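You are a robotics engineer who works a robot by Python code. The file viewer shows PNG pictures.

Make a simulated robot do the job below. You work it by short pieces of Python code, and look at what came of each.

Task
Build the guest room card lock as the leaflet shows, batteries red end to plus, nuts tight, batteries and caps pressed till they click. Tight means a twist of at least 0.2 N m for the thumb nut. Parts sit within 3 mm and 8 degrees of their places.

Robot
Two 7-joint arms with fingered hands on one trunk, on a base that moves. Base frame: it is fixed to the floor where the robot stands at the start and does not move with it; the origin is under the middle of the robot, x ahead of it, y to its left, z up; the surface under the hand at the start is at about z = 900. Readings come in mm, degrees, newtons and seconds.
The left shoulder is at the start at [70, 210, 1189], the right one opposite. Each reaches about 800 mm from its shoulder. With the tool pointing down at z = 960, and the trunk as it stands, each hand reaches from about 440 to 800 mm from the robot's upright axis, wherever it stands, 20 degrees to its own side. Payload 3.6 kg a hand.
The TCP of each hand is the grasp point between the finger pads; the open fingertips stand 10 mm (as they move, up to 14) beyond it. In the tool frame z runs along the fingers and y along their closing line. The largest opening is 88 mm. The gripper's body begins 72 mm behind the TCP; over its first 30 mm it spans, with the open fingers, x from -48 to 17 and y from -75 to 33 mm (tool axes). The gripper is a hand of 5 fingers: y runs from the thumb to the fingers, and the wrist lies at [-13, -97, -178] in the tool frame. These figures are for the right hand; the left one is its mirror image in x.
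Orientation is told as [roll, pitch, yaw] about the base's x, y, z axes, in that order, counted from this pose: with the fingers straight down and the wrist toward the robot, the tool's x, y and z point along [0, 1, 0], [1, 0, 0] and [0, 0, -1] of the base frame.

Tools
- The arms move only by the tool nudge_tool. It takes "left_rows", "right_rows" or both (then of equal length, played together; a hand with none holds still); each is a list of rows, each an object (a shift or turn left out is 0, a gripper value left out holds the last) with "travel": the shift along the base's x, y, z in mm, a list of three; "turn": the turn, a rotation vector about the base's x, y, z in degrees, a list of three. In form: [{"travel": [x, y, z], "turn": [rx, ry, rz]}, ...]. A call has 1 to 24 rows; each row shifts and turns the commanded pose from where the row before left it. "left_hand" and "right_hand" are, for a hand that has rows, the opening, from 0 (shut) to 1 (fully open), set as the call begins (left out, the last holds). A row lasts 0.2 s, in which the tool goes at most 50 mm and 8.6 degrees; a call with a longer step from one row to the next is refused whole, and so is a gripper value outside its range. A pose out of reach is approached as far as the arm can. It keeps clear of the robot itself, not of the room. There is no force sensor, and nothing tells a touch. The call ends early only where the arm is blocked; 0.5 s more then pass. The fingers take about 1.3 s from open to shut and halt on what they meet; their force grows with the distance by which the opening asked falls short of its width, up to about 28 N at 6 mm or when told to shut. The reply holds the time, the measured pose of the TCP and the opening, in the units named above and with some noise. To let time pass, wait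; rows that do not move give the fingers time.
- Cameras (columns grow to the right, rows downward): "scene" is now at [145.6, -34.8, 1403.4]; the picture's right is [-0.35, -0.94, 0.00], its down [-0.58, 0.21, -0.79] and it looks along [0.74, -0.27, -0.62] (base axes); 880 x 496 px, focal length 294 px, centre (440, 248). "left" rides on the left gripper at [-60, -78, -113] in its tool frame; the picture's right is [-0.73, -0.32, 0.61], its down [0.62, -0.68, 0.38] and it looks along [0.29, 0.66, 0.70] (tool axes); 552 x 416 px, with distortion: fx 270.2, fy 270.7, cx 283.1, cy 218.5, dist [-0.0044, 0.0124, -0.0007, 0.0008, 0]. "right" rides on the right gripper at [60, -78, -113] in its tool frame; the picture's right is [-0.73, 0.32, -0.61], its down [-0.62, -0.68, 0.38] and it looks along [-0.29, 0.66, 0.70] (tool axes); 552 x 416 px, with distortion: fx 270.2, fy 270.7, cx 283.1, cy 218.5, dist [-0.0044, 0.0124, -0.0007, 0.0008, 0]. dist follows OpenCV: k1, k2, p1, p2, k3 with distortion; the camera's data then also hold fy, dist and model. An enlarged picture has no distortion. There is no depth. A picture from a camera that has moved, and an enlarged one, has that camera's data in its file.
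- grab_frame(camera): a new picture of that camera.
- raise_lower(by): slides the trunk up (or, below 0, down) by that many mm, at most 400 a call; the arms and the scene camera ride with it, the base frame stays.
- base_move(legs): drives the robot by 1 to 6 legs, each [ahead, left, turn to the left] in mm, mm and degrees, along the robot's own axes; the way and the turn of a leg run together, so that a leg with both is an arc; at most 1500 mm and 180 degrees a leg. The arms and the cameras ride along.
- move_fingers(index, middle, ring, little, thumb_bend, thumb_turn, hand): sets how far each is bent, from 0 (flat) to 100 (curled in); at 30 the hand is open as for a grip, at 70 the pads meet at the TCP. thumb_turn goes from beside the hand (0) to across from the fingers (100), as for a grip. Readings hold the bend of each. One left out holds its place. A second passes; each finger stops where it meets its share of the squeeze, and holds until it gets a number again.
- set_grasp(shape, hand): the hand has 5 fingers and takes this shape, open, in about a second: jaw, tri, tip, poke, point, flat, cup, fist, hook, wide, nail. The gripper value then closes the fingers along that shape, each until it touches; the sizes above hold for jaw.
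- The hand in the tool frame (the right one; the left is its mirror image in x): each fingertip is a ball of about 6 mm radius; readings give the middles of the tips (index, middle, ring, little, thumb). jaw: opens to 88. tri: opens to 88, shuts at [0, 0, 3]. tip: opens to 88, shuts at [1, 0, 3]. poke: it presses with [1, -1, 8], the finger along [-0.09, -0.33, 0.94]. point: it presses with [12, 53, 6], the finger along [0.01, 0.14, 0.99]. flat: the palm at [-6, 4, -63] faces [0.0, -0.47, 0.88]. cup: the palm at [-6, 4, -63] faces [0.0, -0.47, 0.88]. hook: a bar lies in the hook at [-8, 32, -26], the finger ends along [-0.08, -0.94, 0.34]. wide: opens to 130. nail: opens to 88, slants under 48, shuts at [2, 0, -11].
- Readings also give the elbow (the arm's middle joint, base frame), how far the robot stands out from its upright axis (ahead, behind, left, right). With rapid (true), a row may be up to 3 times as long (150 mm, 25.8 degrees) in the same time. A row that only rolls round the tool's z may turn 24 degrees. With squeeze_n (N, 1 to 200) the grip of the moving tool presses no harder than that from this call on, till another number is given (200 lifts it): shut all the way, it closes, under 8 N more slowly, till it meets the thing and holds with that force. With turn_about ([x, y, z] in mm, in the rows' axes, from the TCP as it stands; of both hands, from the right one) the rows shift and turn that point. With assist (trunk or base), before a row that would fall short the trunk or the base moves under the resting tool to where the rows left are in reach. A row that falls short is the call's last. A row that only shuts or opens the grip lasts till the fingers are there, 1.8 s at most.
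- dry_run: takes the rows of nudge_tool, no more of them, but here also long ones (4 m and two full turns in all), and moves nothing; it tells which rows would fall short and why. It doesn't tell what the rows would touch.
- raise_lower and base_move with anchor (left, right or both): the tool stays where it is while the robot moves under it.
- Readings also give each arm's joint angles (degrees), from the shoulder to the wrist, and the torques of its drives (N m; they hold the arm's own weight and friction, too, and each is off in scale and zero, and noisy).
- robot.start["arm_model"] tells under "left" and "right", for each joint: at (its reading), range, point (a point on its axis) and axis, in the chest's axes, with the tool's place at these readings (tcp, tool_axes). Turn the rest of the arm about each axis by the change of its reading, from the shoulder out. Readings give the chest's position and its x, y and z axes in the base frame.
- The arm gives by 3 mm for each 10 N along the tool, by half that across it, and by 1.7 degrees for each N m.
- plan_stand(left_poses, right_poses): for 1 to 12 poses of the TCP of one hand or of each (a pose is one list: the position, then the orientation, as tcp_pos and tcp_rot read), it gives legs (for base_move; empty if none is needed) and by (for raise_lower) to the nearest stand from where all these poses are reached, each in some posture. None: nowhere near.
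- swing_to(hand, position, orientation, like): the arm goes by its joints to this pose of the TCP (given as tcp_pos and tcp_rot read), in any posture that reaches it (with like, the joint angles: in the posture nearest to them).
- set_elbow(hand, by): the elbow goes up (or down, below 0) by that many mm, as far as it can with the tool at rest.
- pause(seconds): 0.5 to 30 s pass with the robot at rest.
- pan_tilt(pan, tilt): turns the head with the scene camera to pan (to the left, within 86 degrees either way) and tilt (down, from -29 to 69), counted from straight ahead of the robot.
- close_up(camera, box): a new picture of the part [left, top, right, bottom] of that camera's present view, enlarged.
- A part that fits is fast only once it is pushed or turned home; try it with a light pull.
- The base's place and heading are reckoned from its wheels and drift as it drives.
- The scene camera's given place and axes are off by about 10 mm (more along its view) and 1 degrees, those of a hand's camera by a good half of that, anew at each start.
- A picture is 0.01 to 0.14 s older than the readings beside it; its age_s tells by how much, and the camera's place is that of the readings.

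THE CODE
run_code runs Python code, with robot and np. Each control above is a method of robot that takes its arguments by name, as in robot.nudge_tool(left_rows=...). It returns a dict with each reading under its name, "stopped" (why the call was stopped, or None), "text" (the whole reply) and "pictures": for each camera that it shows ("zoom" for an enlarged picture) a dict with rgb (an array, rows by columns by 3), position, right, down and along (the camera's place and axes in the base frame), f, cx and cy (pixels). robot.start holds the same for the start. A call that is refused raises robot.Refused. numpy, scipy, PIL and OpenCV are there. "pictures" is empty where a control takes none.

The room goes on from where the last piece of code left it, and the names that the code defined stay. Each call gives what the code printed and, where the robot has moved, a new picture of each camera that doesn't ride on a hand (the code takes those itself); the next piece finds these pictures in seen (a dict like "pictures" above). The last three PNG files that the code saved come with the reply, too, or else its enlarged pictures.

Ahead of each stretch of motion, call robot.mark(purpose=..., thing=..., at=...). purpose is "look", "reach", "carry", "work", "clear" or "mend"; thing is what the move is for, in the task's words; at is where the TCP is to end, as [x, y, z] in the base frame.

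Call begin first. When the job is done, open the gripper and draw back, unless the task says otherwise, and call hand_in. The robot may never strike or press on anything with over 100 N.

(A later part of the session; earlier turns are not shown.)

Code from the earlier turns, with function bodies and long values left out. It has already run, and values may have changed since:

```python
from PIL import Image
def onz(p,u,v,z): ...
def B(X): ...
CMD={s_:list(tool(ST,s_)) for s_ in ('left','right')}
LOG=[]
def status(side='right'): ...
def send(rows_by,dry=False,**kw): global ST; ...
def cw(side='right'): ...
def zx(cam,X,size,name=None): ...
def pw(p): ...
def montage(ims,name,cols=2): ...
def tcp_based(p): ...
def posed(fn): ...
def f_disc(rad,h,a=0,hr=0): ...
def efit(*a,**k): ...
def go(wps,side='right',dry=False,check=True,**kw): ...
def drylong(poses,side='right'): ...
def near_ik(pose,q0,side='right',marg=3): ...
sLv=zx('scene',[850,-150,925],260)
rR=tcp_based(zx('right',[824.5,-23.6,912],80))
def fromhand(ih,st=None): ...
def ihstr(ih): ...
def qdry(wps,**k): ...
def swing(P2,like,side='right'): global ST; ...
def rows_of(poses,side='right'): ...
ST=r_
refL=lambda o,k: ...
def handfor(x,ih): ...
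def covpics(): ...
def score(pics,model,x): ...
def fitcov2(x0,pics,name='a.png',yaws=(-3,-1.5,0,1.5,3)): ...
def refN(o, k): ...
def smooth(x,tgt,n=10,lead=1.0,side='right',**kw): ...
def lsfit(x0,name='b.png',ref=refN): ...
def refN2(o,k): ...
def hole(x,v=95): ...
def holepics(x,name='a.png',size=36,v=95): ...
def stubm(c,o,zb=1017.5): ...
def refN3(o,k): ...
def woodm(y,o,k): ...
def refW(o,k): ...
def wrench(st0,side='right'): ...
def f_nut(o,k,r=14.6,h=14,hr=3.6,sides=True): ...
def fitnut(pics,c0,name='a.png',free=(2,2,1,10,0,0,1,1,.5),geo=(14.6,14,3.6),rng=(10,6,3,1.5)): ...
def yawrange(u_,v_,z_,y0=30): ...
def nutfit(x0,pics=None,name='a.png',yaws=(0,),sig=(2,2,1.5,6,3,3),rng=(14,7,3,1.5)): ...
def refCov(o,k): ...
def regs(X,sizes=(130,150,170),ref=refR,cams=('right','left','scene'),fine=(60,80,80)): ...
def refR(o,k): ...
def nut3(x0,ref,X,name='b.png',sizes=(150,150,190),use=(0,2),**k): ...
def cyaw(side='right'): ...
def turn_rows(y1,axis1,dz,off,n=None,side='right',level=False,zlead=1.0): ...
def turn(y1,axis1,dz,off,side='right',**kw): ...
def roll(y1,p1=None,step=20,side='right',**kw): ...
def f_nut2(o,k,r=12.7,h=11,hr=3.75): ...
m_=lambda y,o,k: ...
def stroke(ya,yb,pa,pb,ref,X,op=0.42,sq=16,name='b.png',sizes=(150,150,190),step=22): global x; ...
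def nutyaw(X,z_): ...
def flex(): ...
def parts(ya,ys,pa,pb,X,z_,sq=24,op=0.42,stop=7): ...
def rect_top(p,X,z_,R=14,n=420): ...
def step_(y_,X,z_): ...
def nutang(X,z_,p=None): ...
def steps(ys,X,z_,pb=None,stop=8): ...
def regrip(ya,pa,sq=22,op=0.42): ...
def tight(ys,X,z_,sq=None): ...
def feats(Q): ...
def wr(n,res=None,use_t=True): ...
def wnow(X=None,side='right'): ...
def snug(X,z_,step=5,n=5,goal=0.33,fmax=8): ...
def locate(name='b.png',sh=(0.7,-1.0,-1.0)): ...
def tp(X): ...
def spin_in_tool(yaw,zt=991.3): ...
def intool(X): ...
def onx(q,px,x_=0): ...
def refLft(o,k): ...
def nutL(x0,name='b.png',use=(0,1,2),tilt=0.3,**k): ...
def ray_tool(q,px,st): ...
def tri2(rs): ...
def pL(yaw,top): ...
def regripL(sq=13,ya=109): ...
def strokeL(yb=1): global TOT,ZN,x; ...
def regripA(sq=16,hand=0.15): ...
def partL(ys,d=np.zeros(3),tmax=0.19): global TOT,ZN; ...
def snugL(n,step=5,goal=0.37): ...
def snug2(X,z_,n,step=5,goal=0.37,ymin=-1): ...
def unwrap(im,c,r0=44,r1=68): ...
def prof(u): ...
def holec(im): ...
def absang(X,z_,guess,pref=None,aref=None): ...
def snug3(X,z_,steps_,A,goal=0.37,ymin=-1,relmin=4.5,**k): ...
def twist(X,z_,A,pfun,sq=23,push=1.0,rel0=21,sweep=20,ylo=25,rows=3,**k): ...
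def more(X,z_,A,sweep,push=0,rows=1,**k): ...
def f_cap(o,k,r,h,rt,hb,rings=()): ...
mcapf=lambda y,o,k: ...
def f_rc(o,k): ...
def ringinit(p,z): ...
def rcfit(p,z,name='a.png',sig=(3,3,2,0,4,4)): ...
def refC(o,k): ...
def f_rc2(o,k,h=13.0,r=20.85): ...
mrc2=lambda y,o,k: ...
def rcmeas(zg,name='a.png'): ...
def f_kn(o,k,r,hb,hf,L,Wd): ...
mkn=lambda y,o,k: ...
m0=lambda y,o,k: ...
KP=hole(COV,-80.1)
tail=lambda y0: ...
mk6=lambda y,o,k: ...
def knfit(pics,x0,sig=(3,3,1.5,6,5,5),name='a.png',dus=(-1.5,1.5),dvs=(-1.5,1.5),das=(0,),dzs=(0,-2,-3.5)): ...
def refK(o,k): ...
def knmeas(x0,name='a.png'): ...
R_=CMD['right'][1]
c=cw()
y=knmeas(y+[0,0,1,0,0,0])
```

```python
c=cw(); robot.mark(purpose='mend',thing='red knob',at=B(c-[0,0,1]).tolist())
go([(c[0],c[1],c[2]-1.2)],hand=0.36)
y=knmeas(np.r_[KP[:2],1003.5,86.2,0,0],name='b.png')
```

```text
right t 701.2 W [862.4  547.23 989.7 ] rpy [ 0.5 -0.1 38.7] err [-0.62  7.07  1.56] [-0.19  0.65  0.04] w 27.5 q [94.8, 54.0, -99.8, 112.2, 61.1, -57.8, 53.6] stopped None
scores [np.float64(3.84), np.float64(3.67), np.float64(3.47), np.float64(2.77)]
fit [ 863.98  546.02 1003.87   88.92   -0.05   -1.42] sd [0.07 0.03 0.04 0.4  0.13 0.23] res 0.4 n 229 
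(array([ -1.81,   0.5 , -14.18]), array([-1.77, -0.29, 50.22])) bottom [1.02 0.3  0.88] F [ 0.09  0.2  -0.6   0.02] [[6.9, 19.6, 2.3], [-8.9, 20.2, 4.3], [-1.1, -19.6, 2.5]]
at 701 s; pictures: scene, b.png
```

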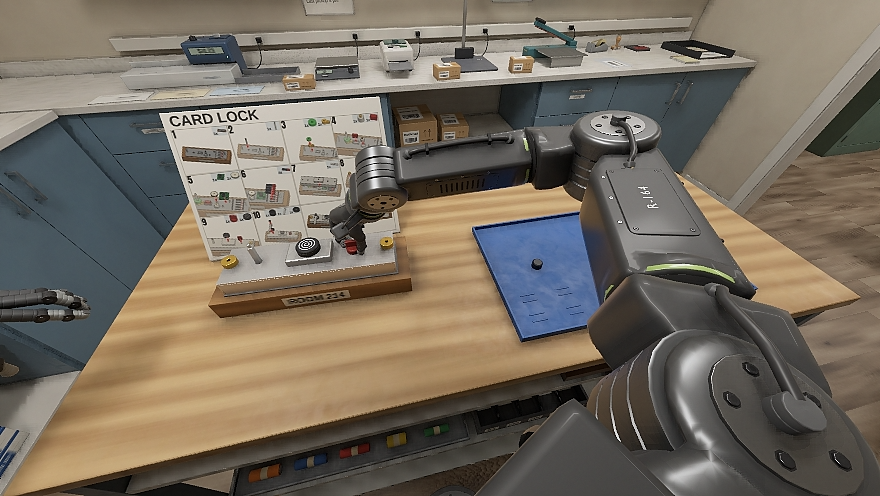

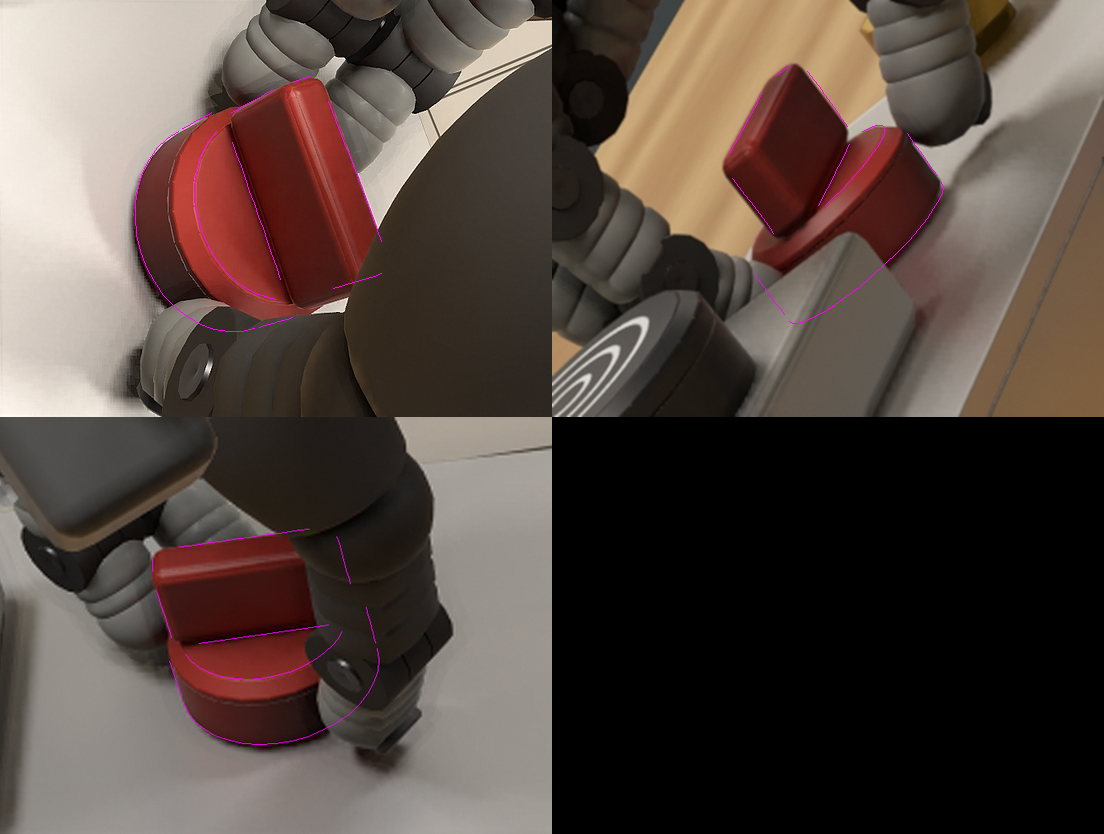

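```python
c=cw(); go([(c[0]+0.3,c[1]-0.4,c[2])],hand=0.12,hold=1)
y=knmeas(y)
```

```text
right t 702.7 W [862.6  544.89 987.6 ] rpy [ 0.5 -0.1 38.7] err [-0.73  5.13 -0.54] [-0.19  0.65  0.04] w 20.9 q [94.7, 54.0, -99.9, 112.0, 61.1, -57.7, 53.5] stopped None
scores [np.float64(3.85), np.float64(3.57), np.float64(3.28), np.float64(3.14)]
fit [ 864.92  545.96 1004.18   86.8    -1.34    0.69] sd [0.05 0.03 0.04 0.23 0.14 0.22] res 0.4 n 239 
(array([ -0.48,   2.51, -16.58]), array([-0.42,  1.85, 48.09])) bottom [ 1.04 -0.32  1.19] F [-0.33  0.24 -0.51  0.03] [[7.2, 17.0, 4.3], [-7.5, 17.3, 3.3], [0.0, -17.5, 2.0]]
at 703 s; pictures: scene, a.png
```

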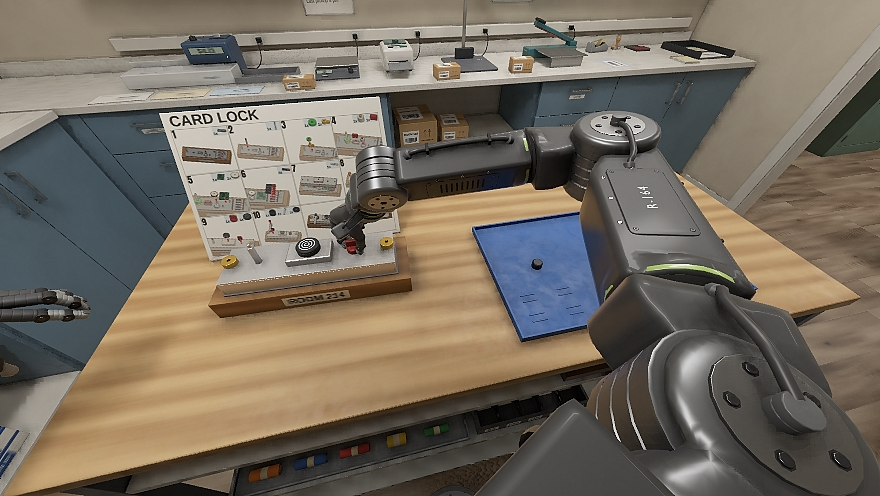

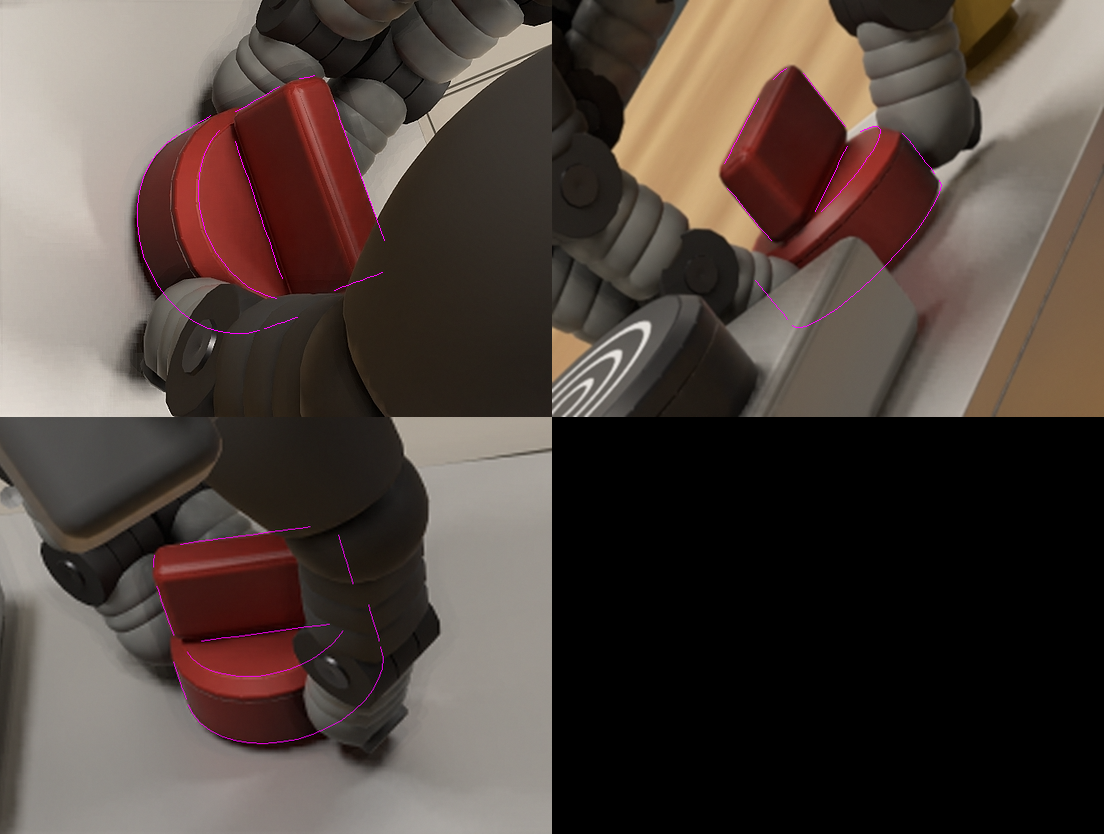

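```python
c=cw(); robot.mark(purpose='work',thing='red knob',at=B(c-[0,0,6]).tolist())
go([(c[0]-0.4,c[1]+0.2,c[2]-6.5)],n=3)
y=knmeas(y+[-.4,0,-.5,0,0,0])
```

```text
right t 703.6 W [860.92 547.62 986.3 ] rpy [ 0.5 -0.2 38.7] err [-2.    7.66  4.66] [-0.13  0.57  0.04] w 20.6 q [94.4, 53.8, -99.8, 111.8, 60.8, -57.5, 53.7] stopped None
scores [np.float64(3.94), np.float64(3.93), np.float64(3.86), np.float64(2.52)]
fit [ 864.09  546.31 1003.63   88.18   -1.91    0.23] sd [0.06 0.03 0.04 0.23 0.14 0.23] res 0.35 n 239 
(array([ -2.85,   1.72, -17.35]), array([-1.04,  2.27, 49.47])) bottom [ 0.41 -0.21  0.65] F [-0.96 -2.71 12.56 -0.08] [[6.8, 15.5, 2.8], [-7.5, 17.3, 3.3], [-0.4, -16.6, 1.3]]
at 704 s; pictures: scene, a.png
```

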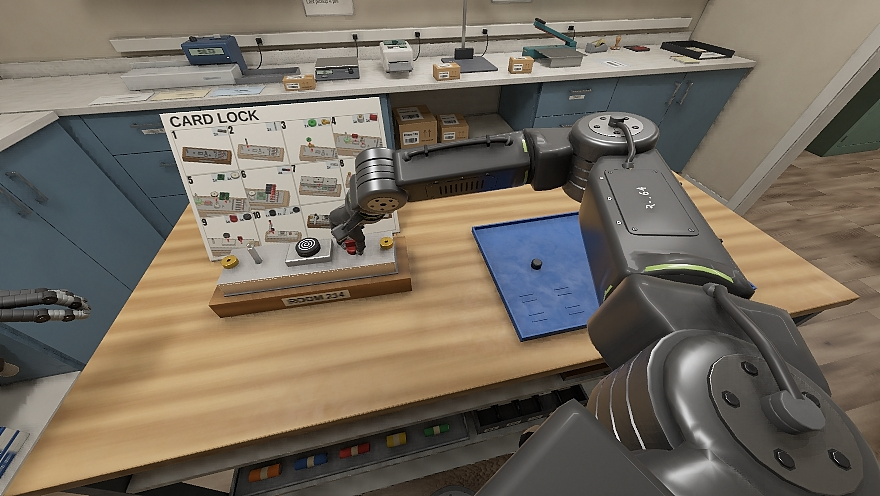

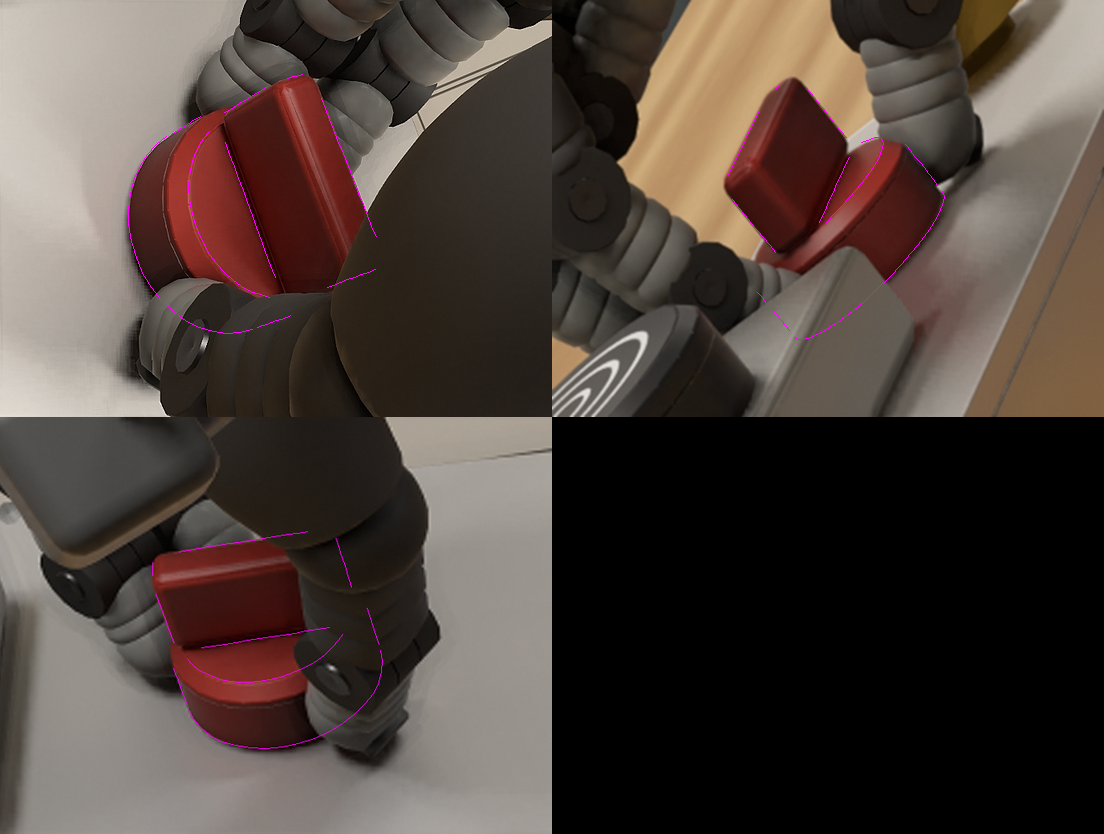

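```python
c=cw(); go([(c[0],c[1],c[2]+7.6)],n=3)
y=knmeas(y+[0,0,1,0,0,0])
```

```text
right t 704.7 W [861.94 546.36 989.7 ] rpy [ 0.5 -0.1 38.7] err [-0.99  6.4   0.47] [-0.19  0.65  0.04] w 20.3 q [94.6, 54.0, -99.5, 112.2, 61.1, -58.0, 53.5] stopped None
scores [np.float64(3.83), np.float64(3.81), np.float64(3.29), np.float64(2.5)]
fit [ 863.66  546.4  1006.13   87.81   -2.19   -0.45] sd [0.05 0.03 0.03 0.21 0.13 0.21] res 0.37 n 247 
(array([ -0.91,   1.4 , -16.43]), array([-1.85,  2.12, 49.08])) bottom [ 0.28 -0.25  3.14] F [ 0.63  0.84 -1.42  0.03] [[6.8, 15.5, 2.8], [-7.5, 17.3, 3.3], [-0.4, -16.6, 1.3]]
at 705 s; pictures: scene, a.png
```

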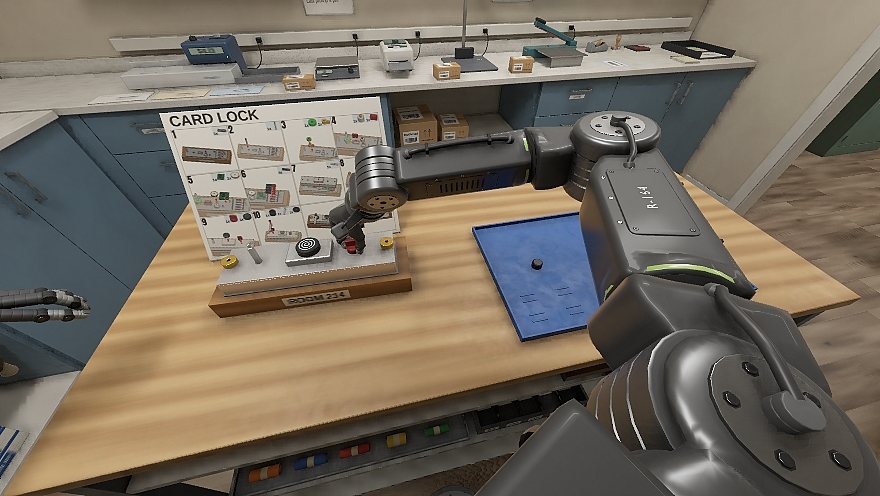

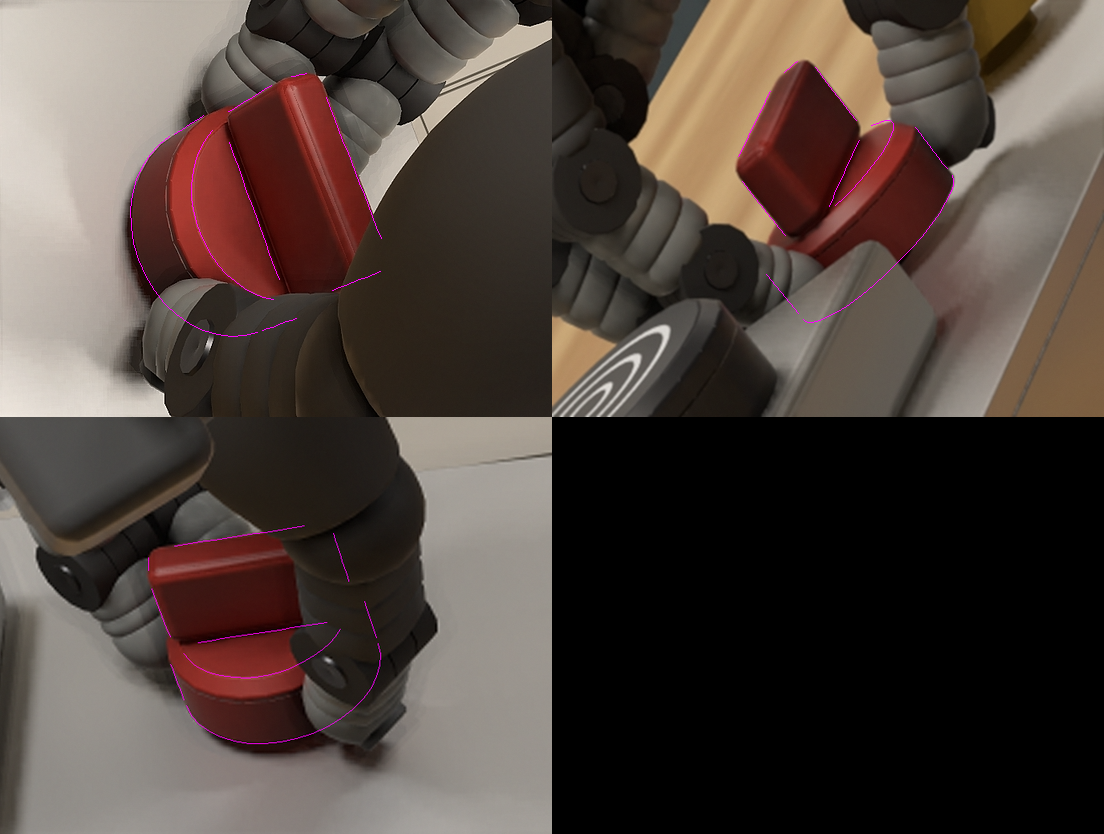

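```python
c=cw(); print(c,cyaw())
for yw in (-3,):
    print(drylong([(c[0],c[1],c[2]+5,30),(c[0],c[1],c[2]+10,yw),(c[0],c[1],c[2]+0,yw),(c[0],c[1],c[2]+40,yw),(850,400,1030,15),(825,-24,950,20),(850,400,1050,30),(872,720,1050,40),(872,720,980,40)]).split('\n')[0][:300])
print([ (j['range']) for j in robot.start['arm_model']['right']['joints']] if 'joints' in robot.start['arm_model']['right'] else robot.start['arm_model']['right'])
print(near_ik((c[0],c[1],c[2]+10,-3),ST['right_joint angles']))
```

```text
[862.92 539.96 989.23] 38.666262468007005
every row is in reach
{'at': [-14.79, 119.7, 15.52, 120.71, 86.04, -46.79, 49.85], 'range': [[-66.0, 170.0], [-23.0, 147.0], [-147.0, 147.0], [2.0, 144.0], [-164.0, 164.0], [-81.0, 81.0], [-172.0, 172.0]], 'point': [[67.1, -141.9, 0.4], [67.1, -209.8, 0.4], [78.6, -289.7, 44.5], [134.3, -472.4, 147.0], [225.6, -440.2, 134.4], [381.7, -329.8, 82.7], [415.0, -329.8, 38.9]], 'axis': [[0.0, -1.0, 0.0004], [-0.9675, 0.0001, 0.2529], [0.1253, -0.8685, 0.4796], [-0.0472, 0.4777, 0.8773], [0.7881, 0.5575, -0.2611], [0.609, -0.6444, 0.4624], [0.6048, 0.0002, -0.7964]], 'slides': [False, False, False, False, False, False, False], 'tcp': [479.2, -317.2, -94.8], 'tool_axes': [[-0.0005, 1.0, -0.0002], [1.0, 0.0005, 0.0037], [0.0037, -0.0002, -1.0]]}
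(np.float64(3.9848539476591135e-13), array([ 109.96,   40.54, -116.98,  111.08,   61.6 ,  -77.29,  102.98]))
at 705 s; pictures: scene
```

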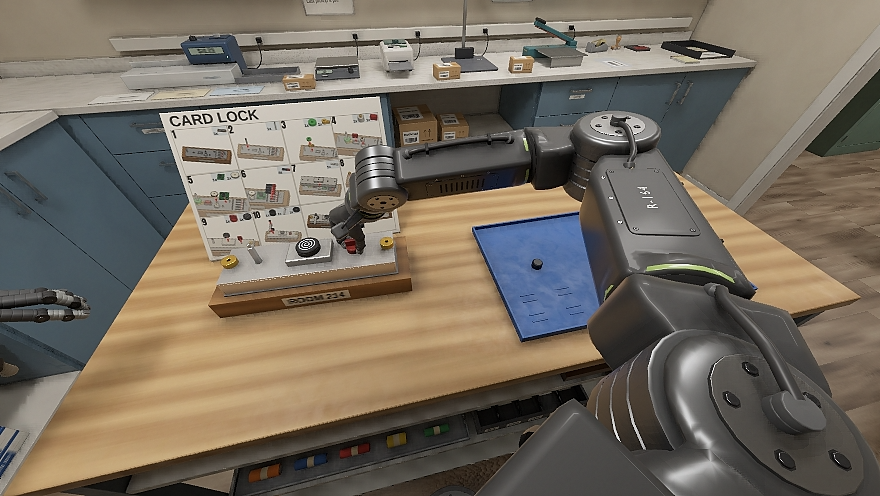

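```python
c=cw(); robot.mark(purpose='mend',thing='red knob',at=B([c[0]+1.2,c[1]-0.4,1000.3]).tolist())
go([(c[0],c[1],c[2]-2.2)],hand=0.42,quiet=True)
go([(c[0]+0.5,c[1]-0.2,c[2]+7,32),(c[0]+1.2,c[1]-0.4,1000.5,-3.1)])
y=knmeas(np.r_[KP[:2]+[.4,.2],1003.7,87.5,0,0])
```

```text
right t 708.7 W [ 863.02  545.54 1001.1 ] rpy [ 0.2  0.  -3.1] err [-1.1   5.98  0.6 ] [ 0.2  -0.01  0.  ] w 35.3 q [107.8, 40.5, -113.6, 110.8, 61.0, -79.5, 102.4] stopped None
scores [np.float64(4.6), np.float64(4.26), np.float64(4.02), np.float64(3.68)]
fit [ 863.93  545.17 1003.9    88.72   -0.1    -0.13] sd [0.05 0.04 0.04 0.17 0.18 0.19] res 0.43 n 245 
(array([-0.31,  0.93, -2.8 ]), array([-0.33,  0.13, 91.82])) bottom [ 0.41 -0.57  0.9 ] F [-0.36 -0.16  0.32 -0.08] [[7.2, 24.2, 4.5], [-7.5, 23.6, 4.2], [-0.1, -24.8, 2.6]]
at 709 s; pictures: scene, a.png
```

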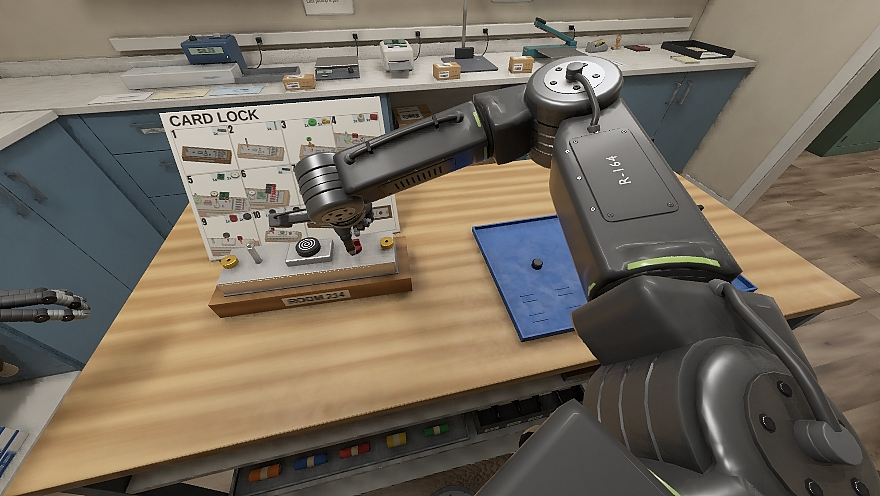

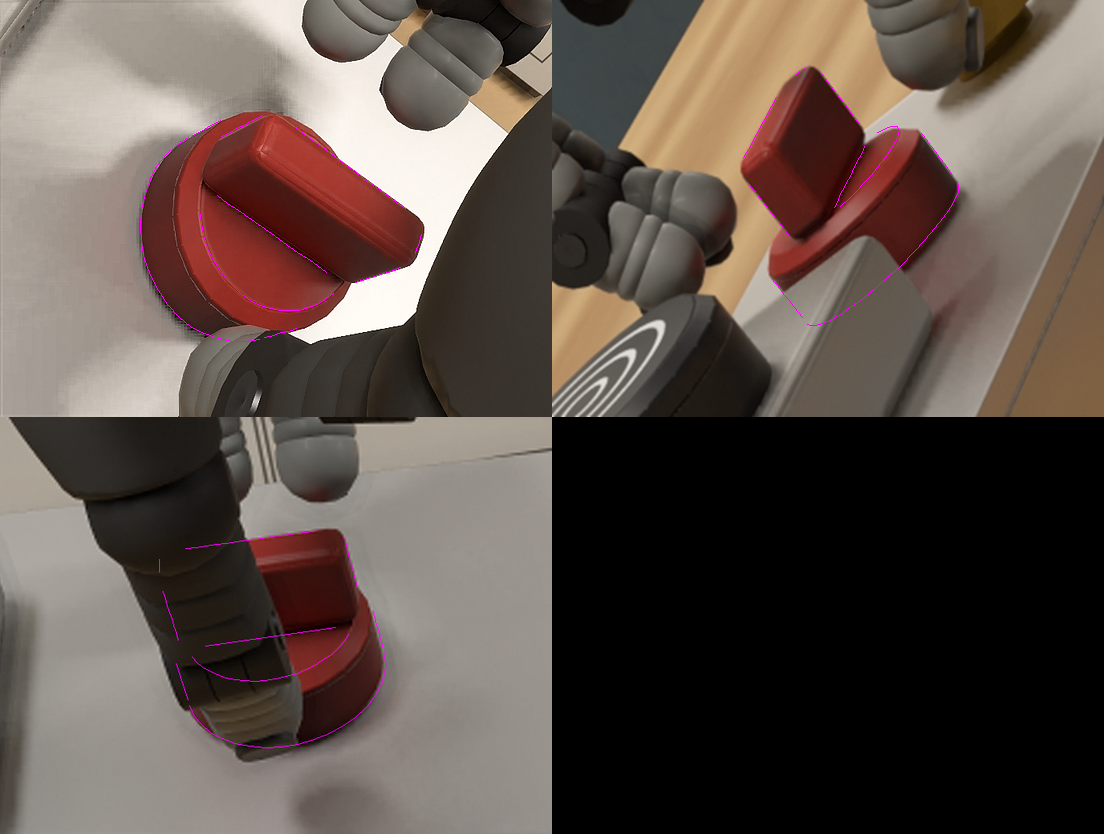

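```python
c=cw(); go([(c[0]+0.6,c[1]-0.2,c[2])],hand=0.0,sq=10,hold=2)
y=knmeas(y)
```

```text
right t 711.1 W [ 863.89  544.76 1000.3 ] rpy [ 0.2  0.  -3.1] err [-0.83  5.4  -0.2 ] [ 0.2  -0.01  0.  ] w 2.0 q [109.3, 40.2, -115.4, 110.9, 61.6, -78.4, 102.9] stopped None
scores [np.float64(3.99), np.float64(3.49), np.float64(3.44), np.float64(3.17)]
fit [ 862.82  546.01 1005.09   87.12   -1.1    -0.92] sd [0.05 0.04 0.04 0.29 0.13 0.19] res 0.33 n 234 
(array([ 1.2 , -1.14, -4.79]), array([-1.75,  0.21, 90.2 ])) bottom [-0.36 -0.17  2.1 ] F [ 1.32 -0.23 -0.28  0.07] [[7.8, 4.9, 4.0], [-6.8, 5.9, 2.6], [-0.1, -8.7, 2.4]]
at 711 s; pictures: scene, a.png
```

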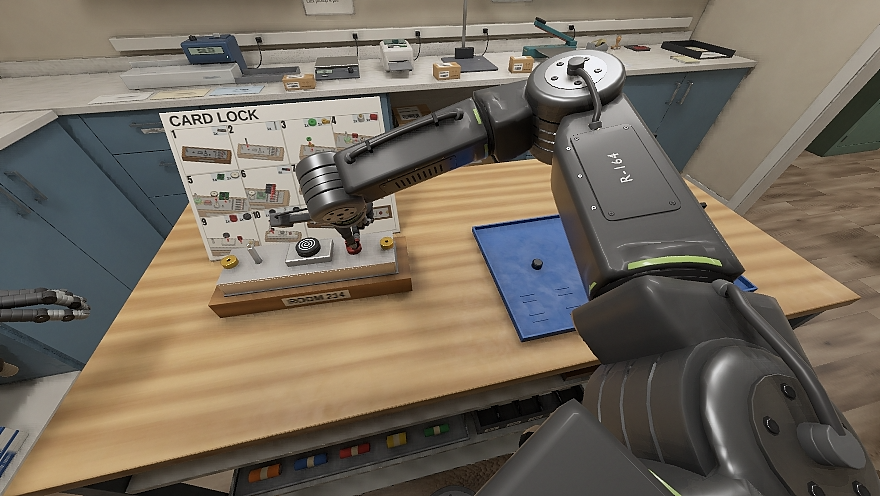

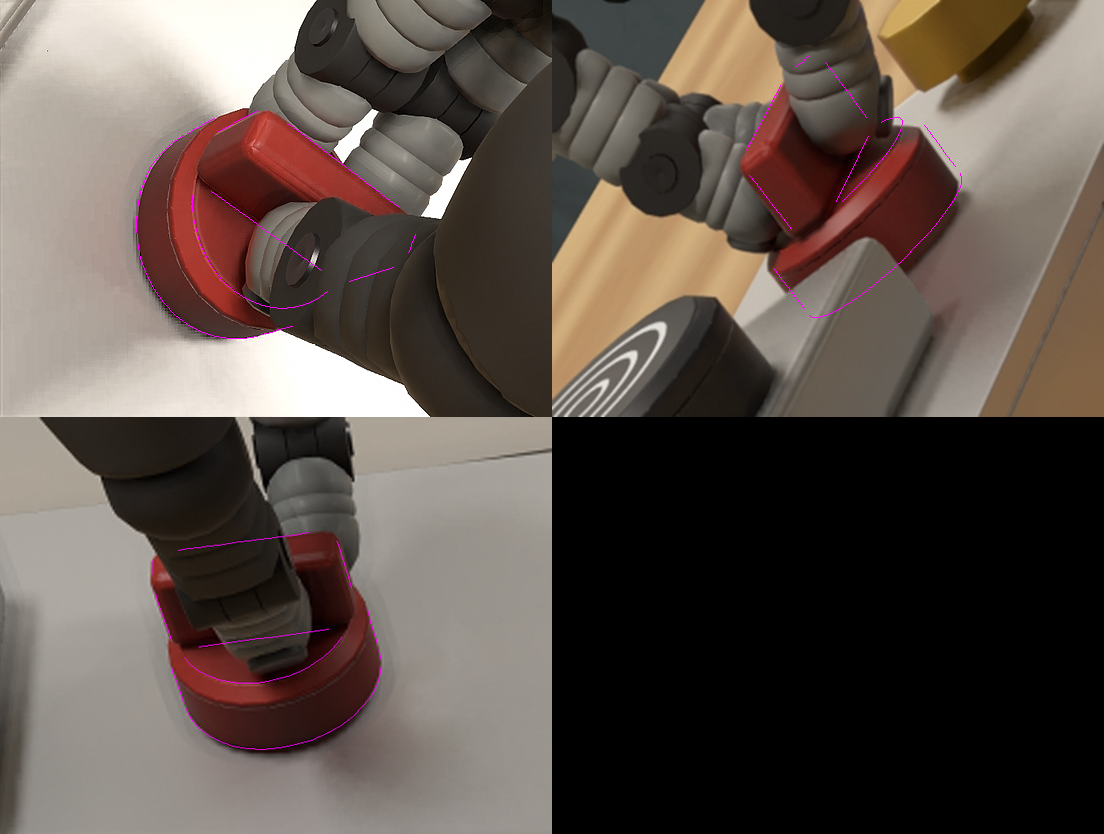

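```python
c=cw(); robot.mark(purpose='work',thing='red knob',at=B(c-[0,0,9]).tolist())
go([(c[0]+0.3,c[1],c[2]-9.0)],n=4)
y=knmeas(np.r_[KP[:2]+[.2,0],1003.5,87.2,0,0])
```

```text
right t 712.3 W [864.38 544.18 999.2 ] rpy [ 0.3 -0.6 -3.1] err [-0.64  4.82  7.7 ] [ 0.27 -0.62  0.  ] w 2.3 q [114.1, 37.8, -122.3, 110.6, 63.4, -73.8, 105.6] stopped None
scores [np.float64(4.57), np.float64(4.43), np.float64(4.33), np.float64(3.06)]
fit [ 863.57  545.84 1003.31   87.22   -0.65   -0.23] sd [0.05 0.03 0.04 0.3  0.12 0.17] res 0.3 n 245 
(array([ 1.63, -0.86, -4.11]), array([-0.47,  1.01, 90.31])) bottom [ 0.09 -0.14  0.32] F [ 5.39 -2.73 20.63  0.08] [[7.8, 4.9, 4.0], [-6.8, 5.9, 2.6], [-0.1, -8.7, 2.4]]
at 712 s; pictures: scene, a.png
```

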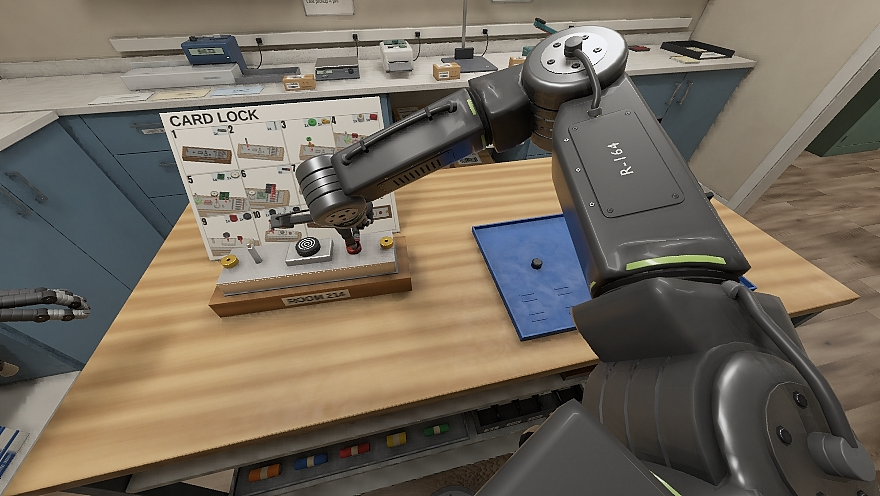

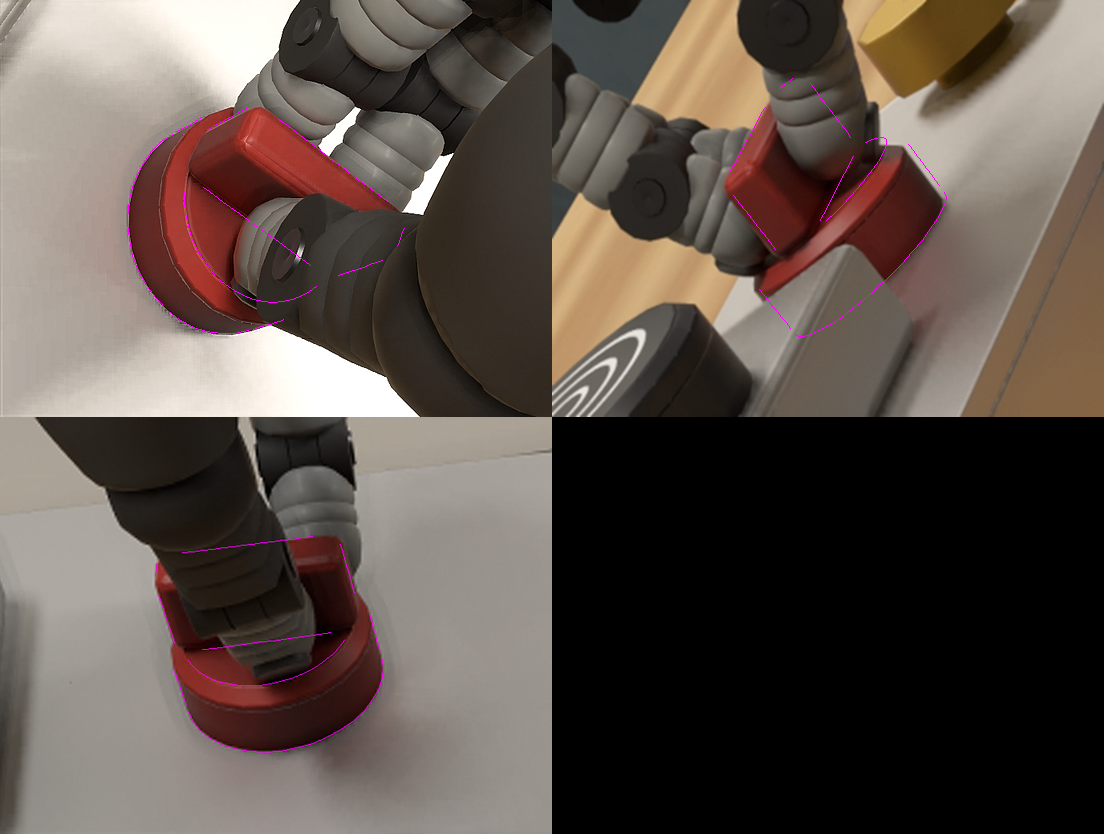

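```python
c=cw(); go([(c[0]+0.3,c[1],c[2]+10.0)],n=4)
y=knmeas(np.r_[KP[:2]+[.2,0],1004,87.2,0,0])
```

```text
right t 713.2 W [865.6 543.3 999.7] rpy [ 0.2  0.1 -3.2] err [ 0.27  3.94 -1.8 ] [ 0.21  0.09 -0.1 ] w 2.0 q [114.7, 37.6, -123.0, 110.8, 64.1, -73.5, 105.7] stopped None
scores [np.float64(4.67), np.float64(4.64), np.float64(4.28), np.float64(3.29)]
fit [ 863.58  545.88 1003.3    87.2    -0.7    -0.3 ] sd [0.05 0.04 0.04 0.25 0.14 0.2 ] res 0.42 n 259 
(array([ 2.47, -2.16, -3.59]), array([-1.03,  0.35, 90.39])) bottom [ 0.13 -0.13  0.31] F [ 4.57 -0.08 -4.08 -0.02] [[7.7, 5.8, 3.7], [-7.4, 5.8, 3.8], [-0.1, -8.7, 2.4]]
at 713 s; pictures: scene, a.png
```

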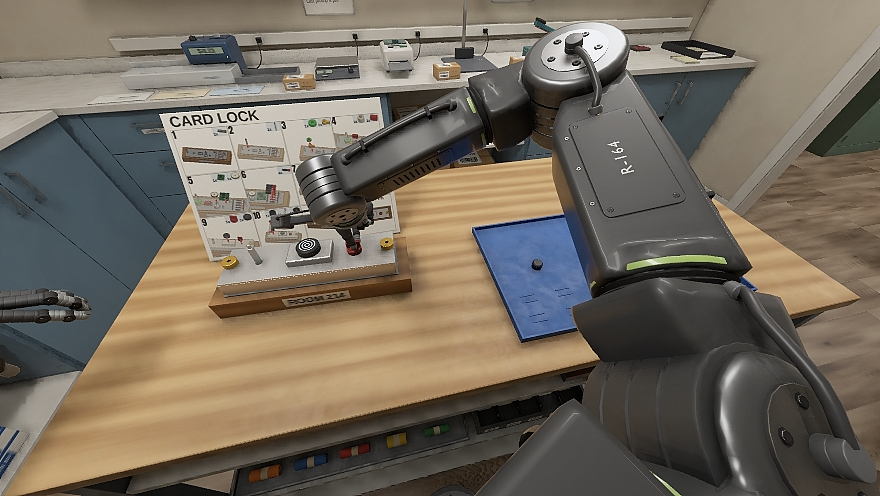

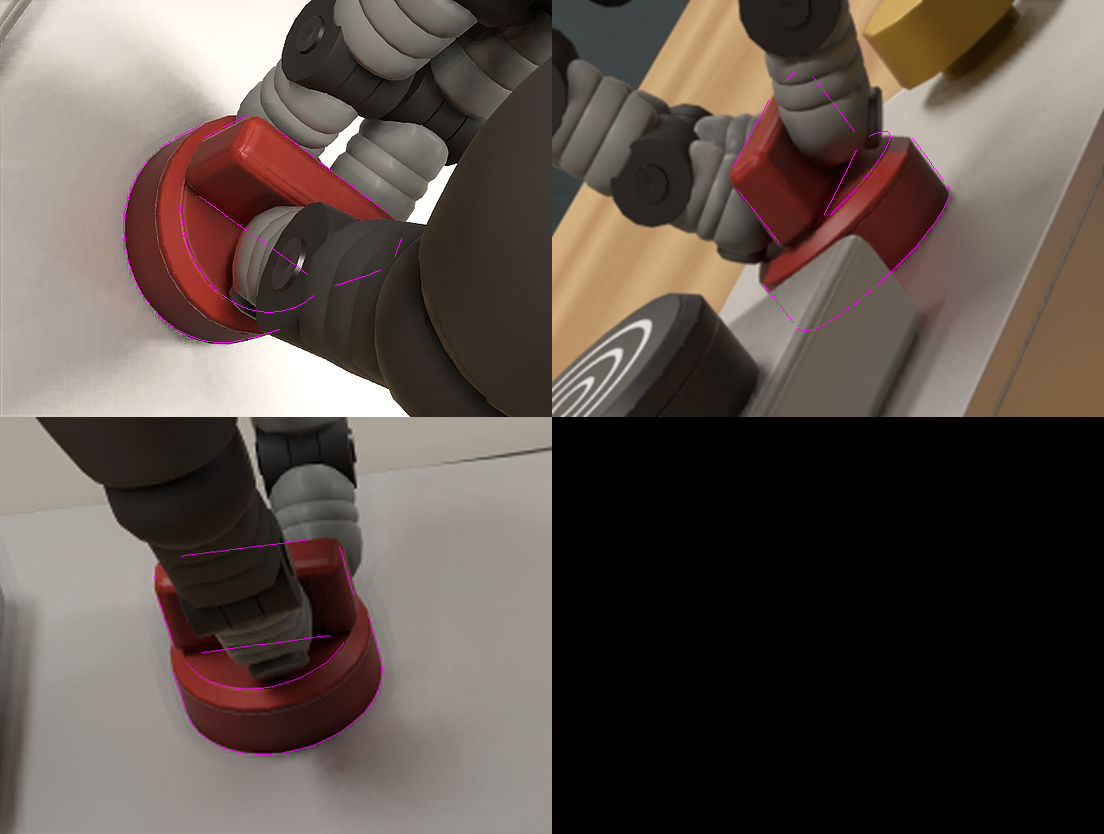

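```python
for n in ['sK','sK3','rK','rK3','rR','sLv','zB']:
    p=globals()[n]; print(n,type(p), p.get('_cam') if isinstance(p,dict) else None, np.asarray(p['rgb']).shape if isinstance(p,dict) else None)
montage([Image.fromarray(np.asarray(globals()[n]['rgb']).astype(np.uint8)) for n in ['sK','sK3','rK','rK3','rR','sLv']],'a.png',cols=3)
Image.fromarray(np.asarray(sLv['rgb']).astype(np.uint8)).save('b.png')
zx('left',[840,-80,915],330,'c.png');
```

```text
sK <class 'dict'> scene (496, 880, 3)
sK3 <class 'dict'> scene (496, 880, 3)
rK <class 'dict'> right (417, 552, 3)
rK3 <class 'dict'> right (417, 552, 3)
rR <class 'dict'> right (417, 552, 3)
sLv <class 'dict'> scene (496, 880, 3)
zB <class 'dict'> None (496, 880, 3)
at 713 s; pictures: a.png, b.png, c.png
```

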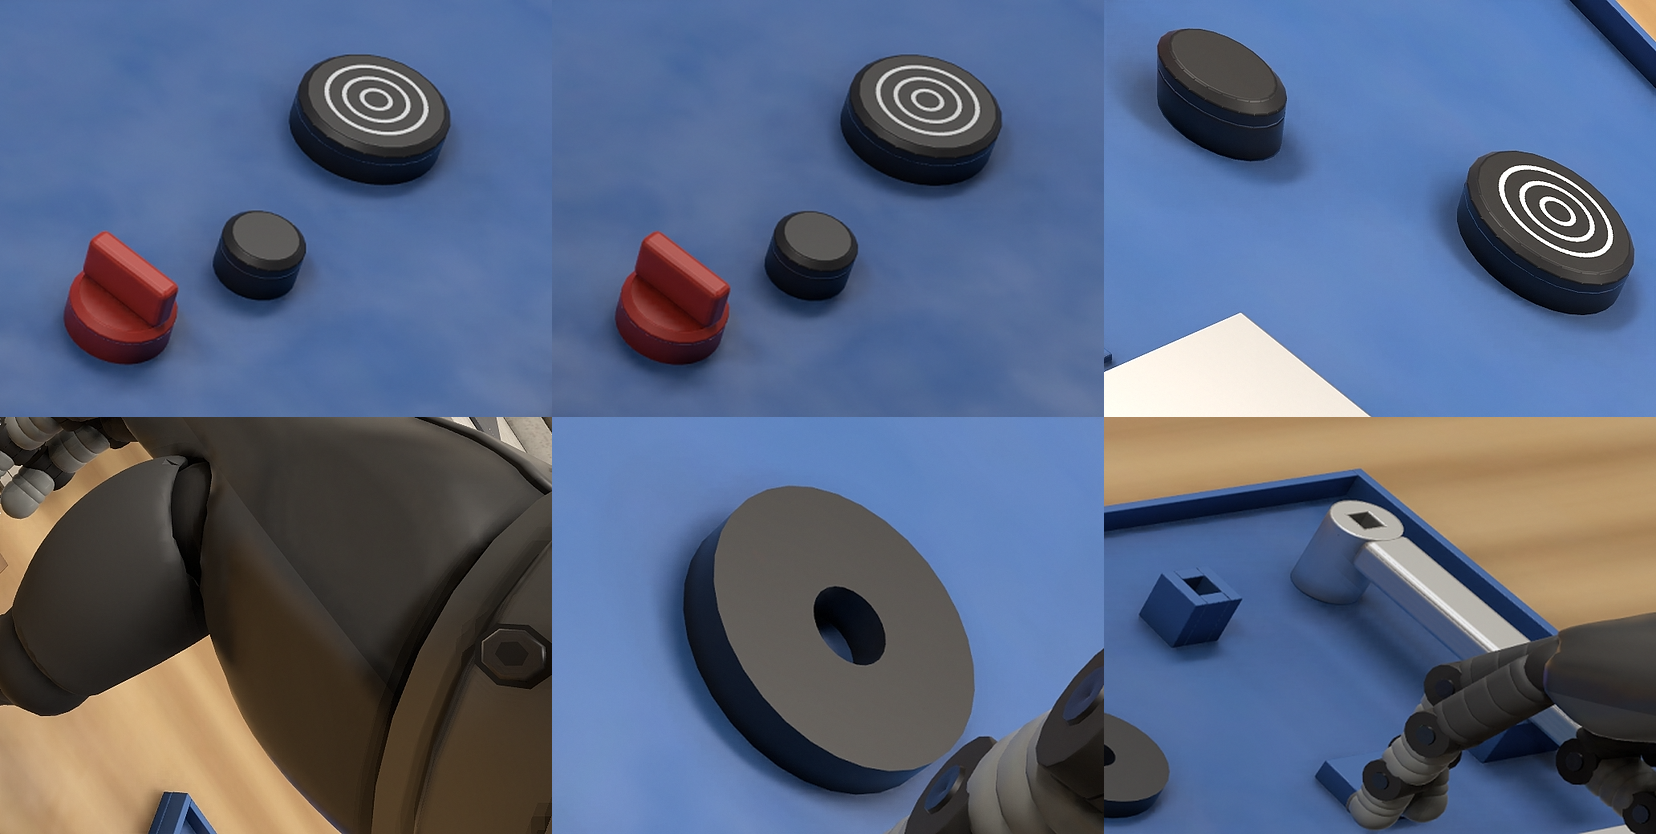

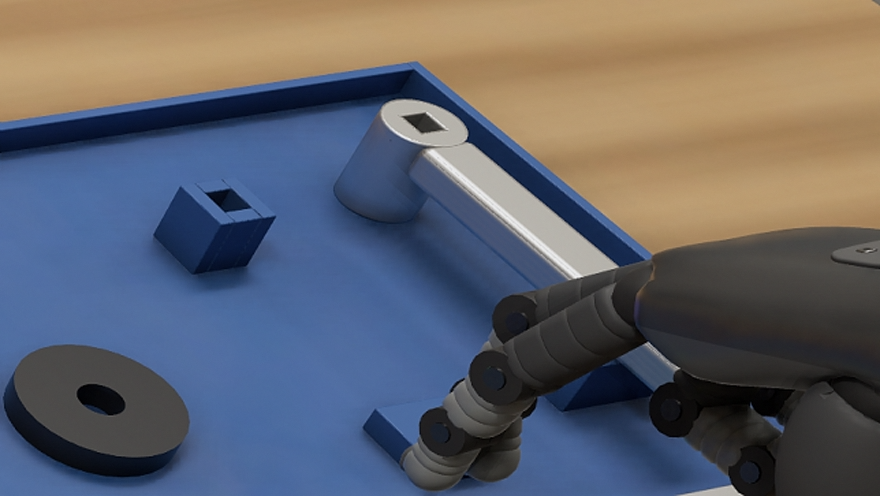

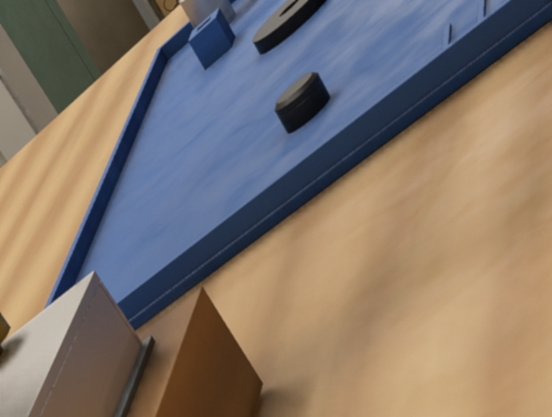

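```python
qr=pw(tcp_based(rR)); qs=dict(pw(sLv))
print(onz(qr,297,208,914),onz(qs,101,399,914))
mro0=lambda y,o,k:posed(f_disc(y[2],y[3],hr=y[4]))([y[0],y[1],906.3+y[3],0,0,0],o,k)
c0=onz(qr,297,208,914); qs['position']=qs['position']+(c0-onz(qs,101,399,914))
yr=efit([qr,qs],mro0,[c0[0],c0[1],22,8,6.3],[3,3,3,2,1],rng=(14,9,5,3,2),name='a.png',csig=0.5)
yr1=efit([qr],mro0,yr,[3,3,3,2,1],rng=(3,2))
yr2=efit([qs],mro0,yr,[3,3,3,2,1],rng=(3,2))
# nail shape samples in the log
smp=[(round(r_['right_gripper_width'],1),[r_['right_fingertips'][i] for i in range(5)],r_['clock']) for s_,p_,R_,r_ in LOG if s_=='right']
seen_=set()
for w,t,ck in smp:
    if t[0][2]<-1 and ck not in seen_: seen_.add(ck); print(ck,w,t)
```

```text
[825.7  -23.47 914.  ] [824.95 -23.53 914.  ]
fit [825.56 -23.35  22.97   8.     6.35] sd [0.47 0.55 0.04 0.07 0.03] res 0.02 n 243 [[0.0, 0.2, 0.1], [-0.0, -0.2, 0.1]]
fit [825.42 -23.48  22.95   7.98   6.34] sd [0.08 0.03 0.03 0.07 0.03] res 0.14 n 121 
fit [825.54 -23.13  22.99   7.96   6.33] sd [0.1  0.12 0.05 0.13 0.06] res 0.08 n 121 
130.2 43.7 [[0.5, 27.9, -9.6], [-7.7, -2.5, -39.5], [-21.2, -5.9, -46.6], [-30.4, -7.1, -51.9], [0.3, -28.8, -11.3]]
131.7 43.1 [[-0.4, 28.4, -11.6], [-7.7, -2.5, -39.5], [-21.2, -5.9, -46.6], [-30.4, -7.1, -51.9], [0.3, -28.8, -11.3]]
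132.2 43.1 [[-0.4, 28.4, -11.6], [-7.7, -2.5, -39.5], [-21.2, -5.9, -46.6], [-30.4, -7.1, -51.9], [0.3, -28.8, -11.3]]
132.7 43.1 [[-0.4, 28.4, -11.6], [-7.7, -2.5, -39.5], [-21.2, -5.9, -46.6], [-30.4, -7.1, -51.9], [0.3, -28.8, -11.3]]
133.1 43.1 [[-0.4, 28.4, -11.6], [-7.7, -2.5, -39.5], [-21.2, -5.9, -46.6], [-30.4, -7.1, -51.9], [0.3, -28.8, -11.3]]
133.7 43.1 [[-0.4, 28.4, -11.6], [-7.7, -2.5, -39.5], [-21.2, -5.9, -46.6], [-30.4, -7.1, -51.9], [0.3, -28.8, -11.3]]
134.2 43.1 [[-0.4, 28.4, -11.6], [-7.7, -2.5, -39.5], [-21.2, -5.9, -46.6], [-30.4, -7.1, -51.9], [0.3, -28.8, -11.3]]
135.7 30.6 [[2.3, 21.2, -9.7], [-6.9, -3.0, -44.2], [-21.2, -6.4, -51.1], [-30.1, -5.9, -56.0], [0.8, -23.2, -11.8]]
137.1 42.7 [[-1.1, 27.0, -10.7], [-6.9, -3.0, -44.2], [-21.2, -6.4, -51.1], [-30.1, -5.9, -56.0], [0.0, -28.0, -11.5]]
137.7 43.1 [[0.8, 26.8, -10.8], [-6.9, -3.0, -44.2], [-21.2, -6.4, -51.1], [-30.1, -5.9, -56.0], [1.1, -27.7, -11.5]]
138.6 36.3 [[1.1, 23.1, -11.3], [-7.2, -3.0, -40.0], [-20.8, -6.7, -47.0], [-30.9, -6.7, -52.0], [0.8, -24.5, -10.9]]
139.9 30.5 [[0.7, 21.1, -10.8], [-6.3, -2.2, -48.0], [-19.6, -4.9, -54.2], [-30.3, -5.4, -57.2], [2.4, -21.8, -11.7]]
140.8 30.5 [[0.7, 21.1, -10.8], [-7.6, -1.7, -50.4], [-21.2, -5.0, -55.1], [-31.3, -5.5, -58.8], [1.6, -21.4, -11.4]]
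145.5 29.8 [[0.7, 21.1, -10.8], [-7.6, -1.7, -50.4], [-21.2, -4.1, -55.2], [-31.3, -5.5, -58.8], [1.1, -21.9, -11.1]]
146.4 29.8 [[0.7, 21.1, -10.8], [-7.6, -1.7, -50.4], [-21.2, -4.1, -55.2], [-31.3, -5.5, -58.8], [1.1, -21.9, -11.1]]
147.5 29.8 [[0.7, 21.1, -10.8], [-7.6, -1.7, -50.4], [-21.2, -4.1, -55.2], [-31.3, -5.5, -58.8], [1.1, -21.9, -11.1]]
148.6 29.8 [[0.9, 19.7, -10.7], [-7.6, -1.7, -50.4], [-21.2, -4.1, -55.2], [-31.3, -5.5, -58.8], [1.1, -21.9, -11.1]]
150.2 43.2 [[0.4, 27.1, -10.6], [-7.3, -2.6, -39.3], [-20.8, -5.7, -46.9], [-31.4, -6.4, -52.3], [-0.1, -28.4, -12.1]]
151.5 43.2 [[0.4, 27.1, -10.6], [-7.3, -2.6, -39.3], [-21.7, -6.2, -46.0], [-30.2, -6.9, -51.3], [-0.1, -28.4, -12.1]]
155.7 43.2 [[0.4, 27.1, -10.6], [-7.3, -2.6, -39.3], [-21.7, -6.2, -46.0], [-30.2, -6.9, -51.3], [-0.1, -28.4, -12.1]]
206.5 0.0 [[3.3, -10.7, -2.0], [-8.2, -4.1, -39.0], [-21.0, -6.0, -45.6], [-31.3, -7.1, -51.9], [13.1, 4.7, -32.4]]
208.9 0.0 [[3.3, -10.7, -2.0], [-8.2, -4.1, -39.0], [-21.0, -6.0, -45.6], [-31.3, -7.1, -51.9], [13.1, 4.7, -32.4]]
at 713 s; pictures: a.png
```

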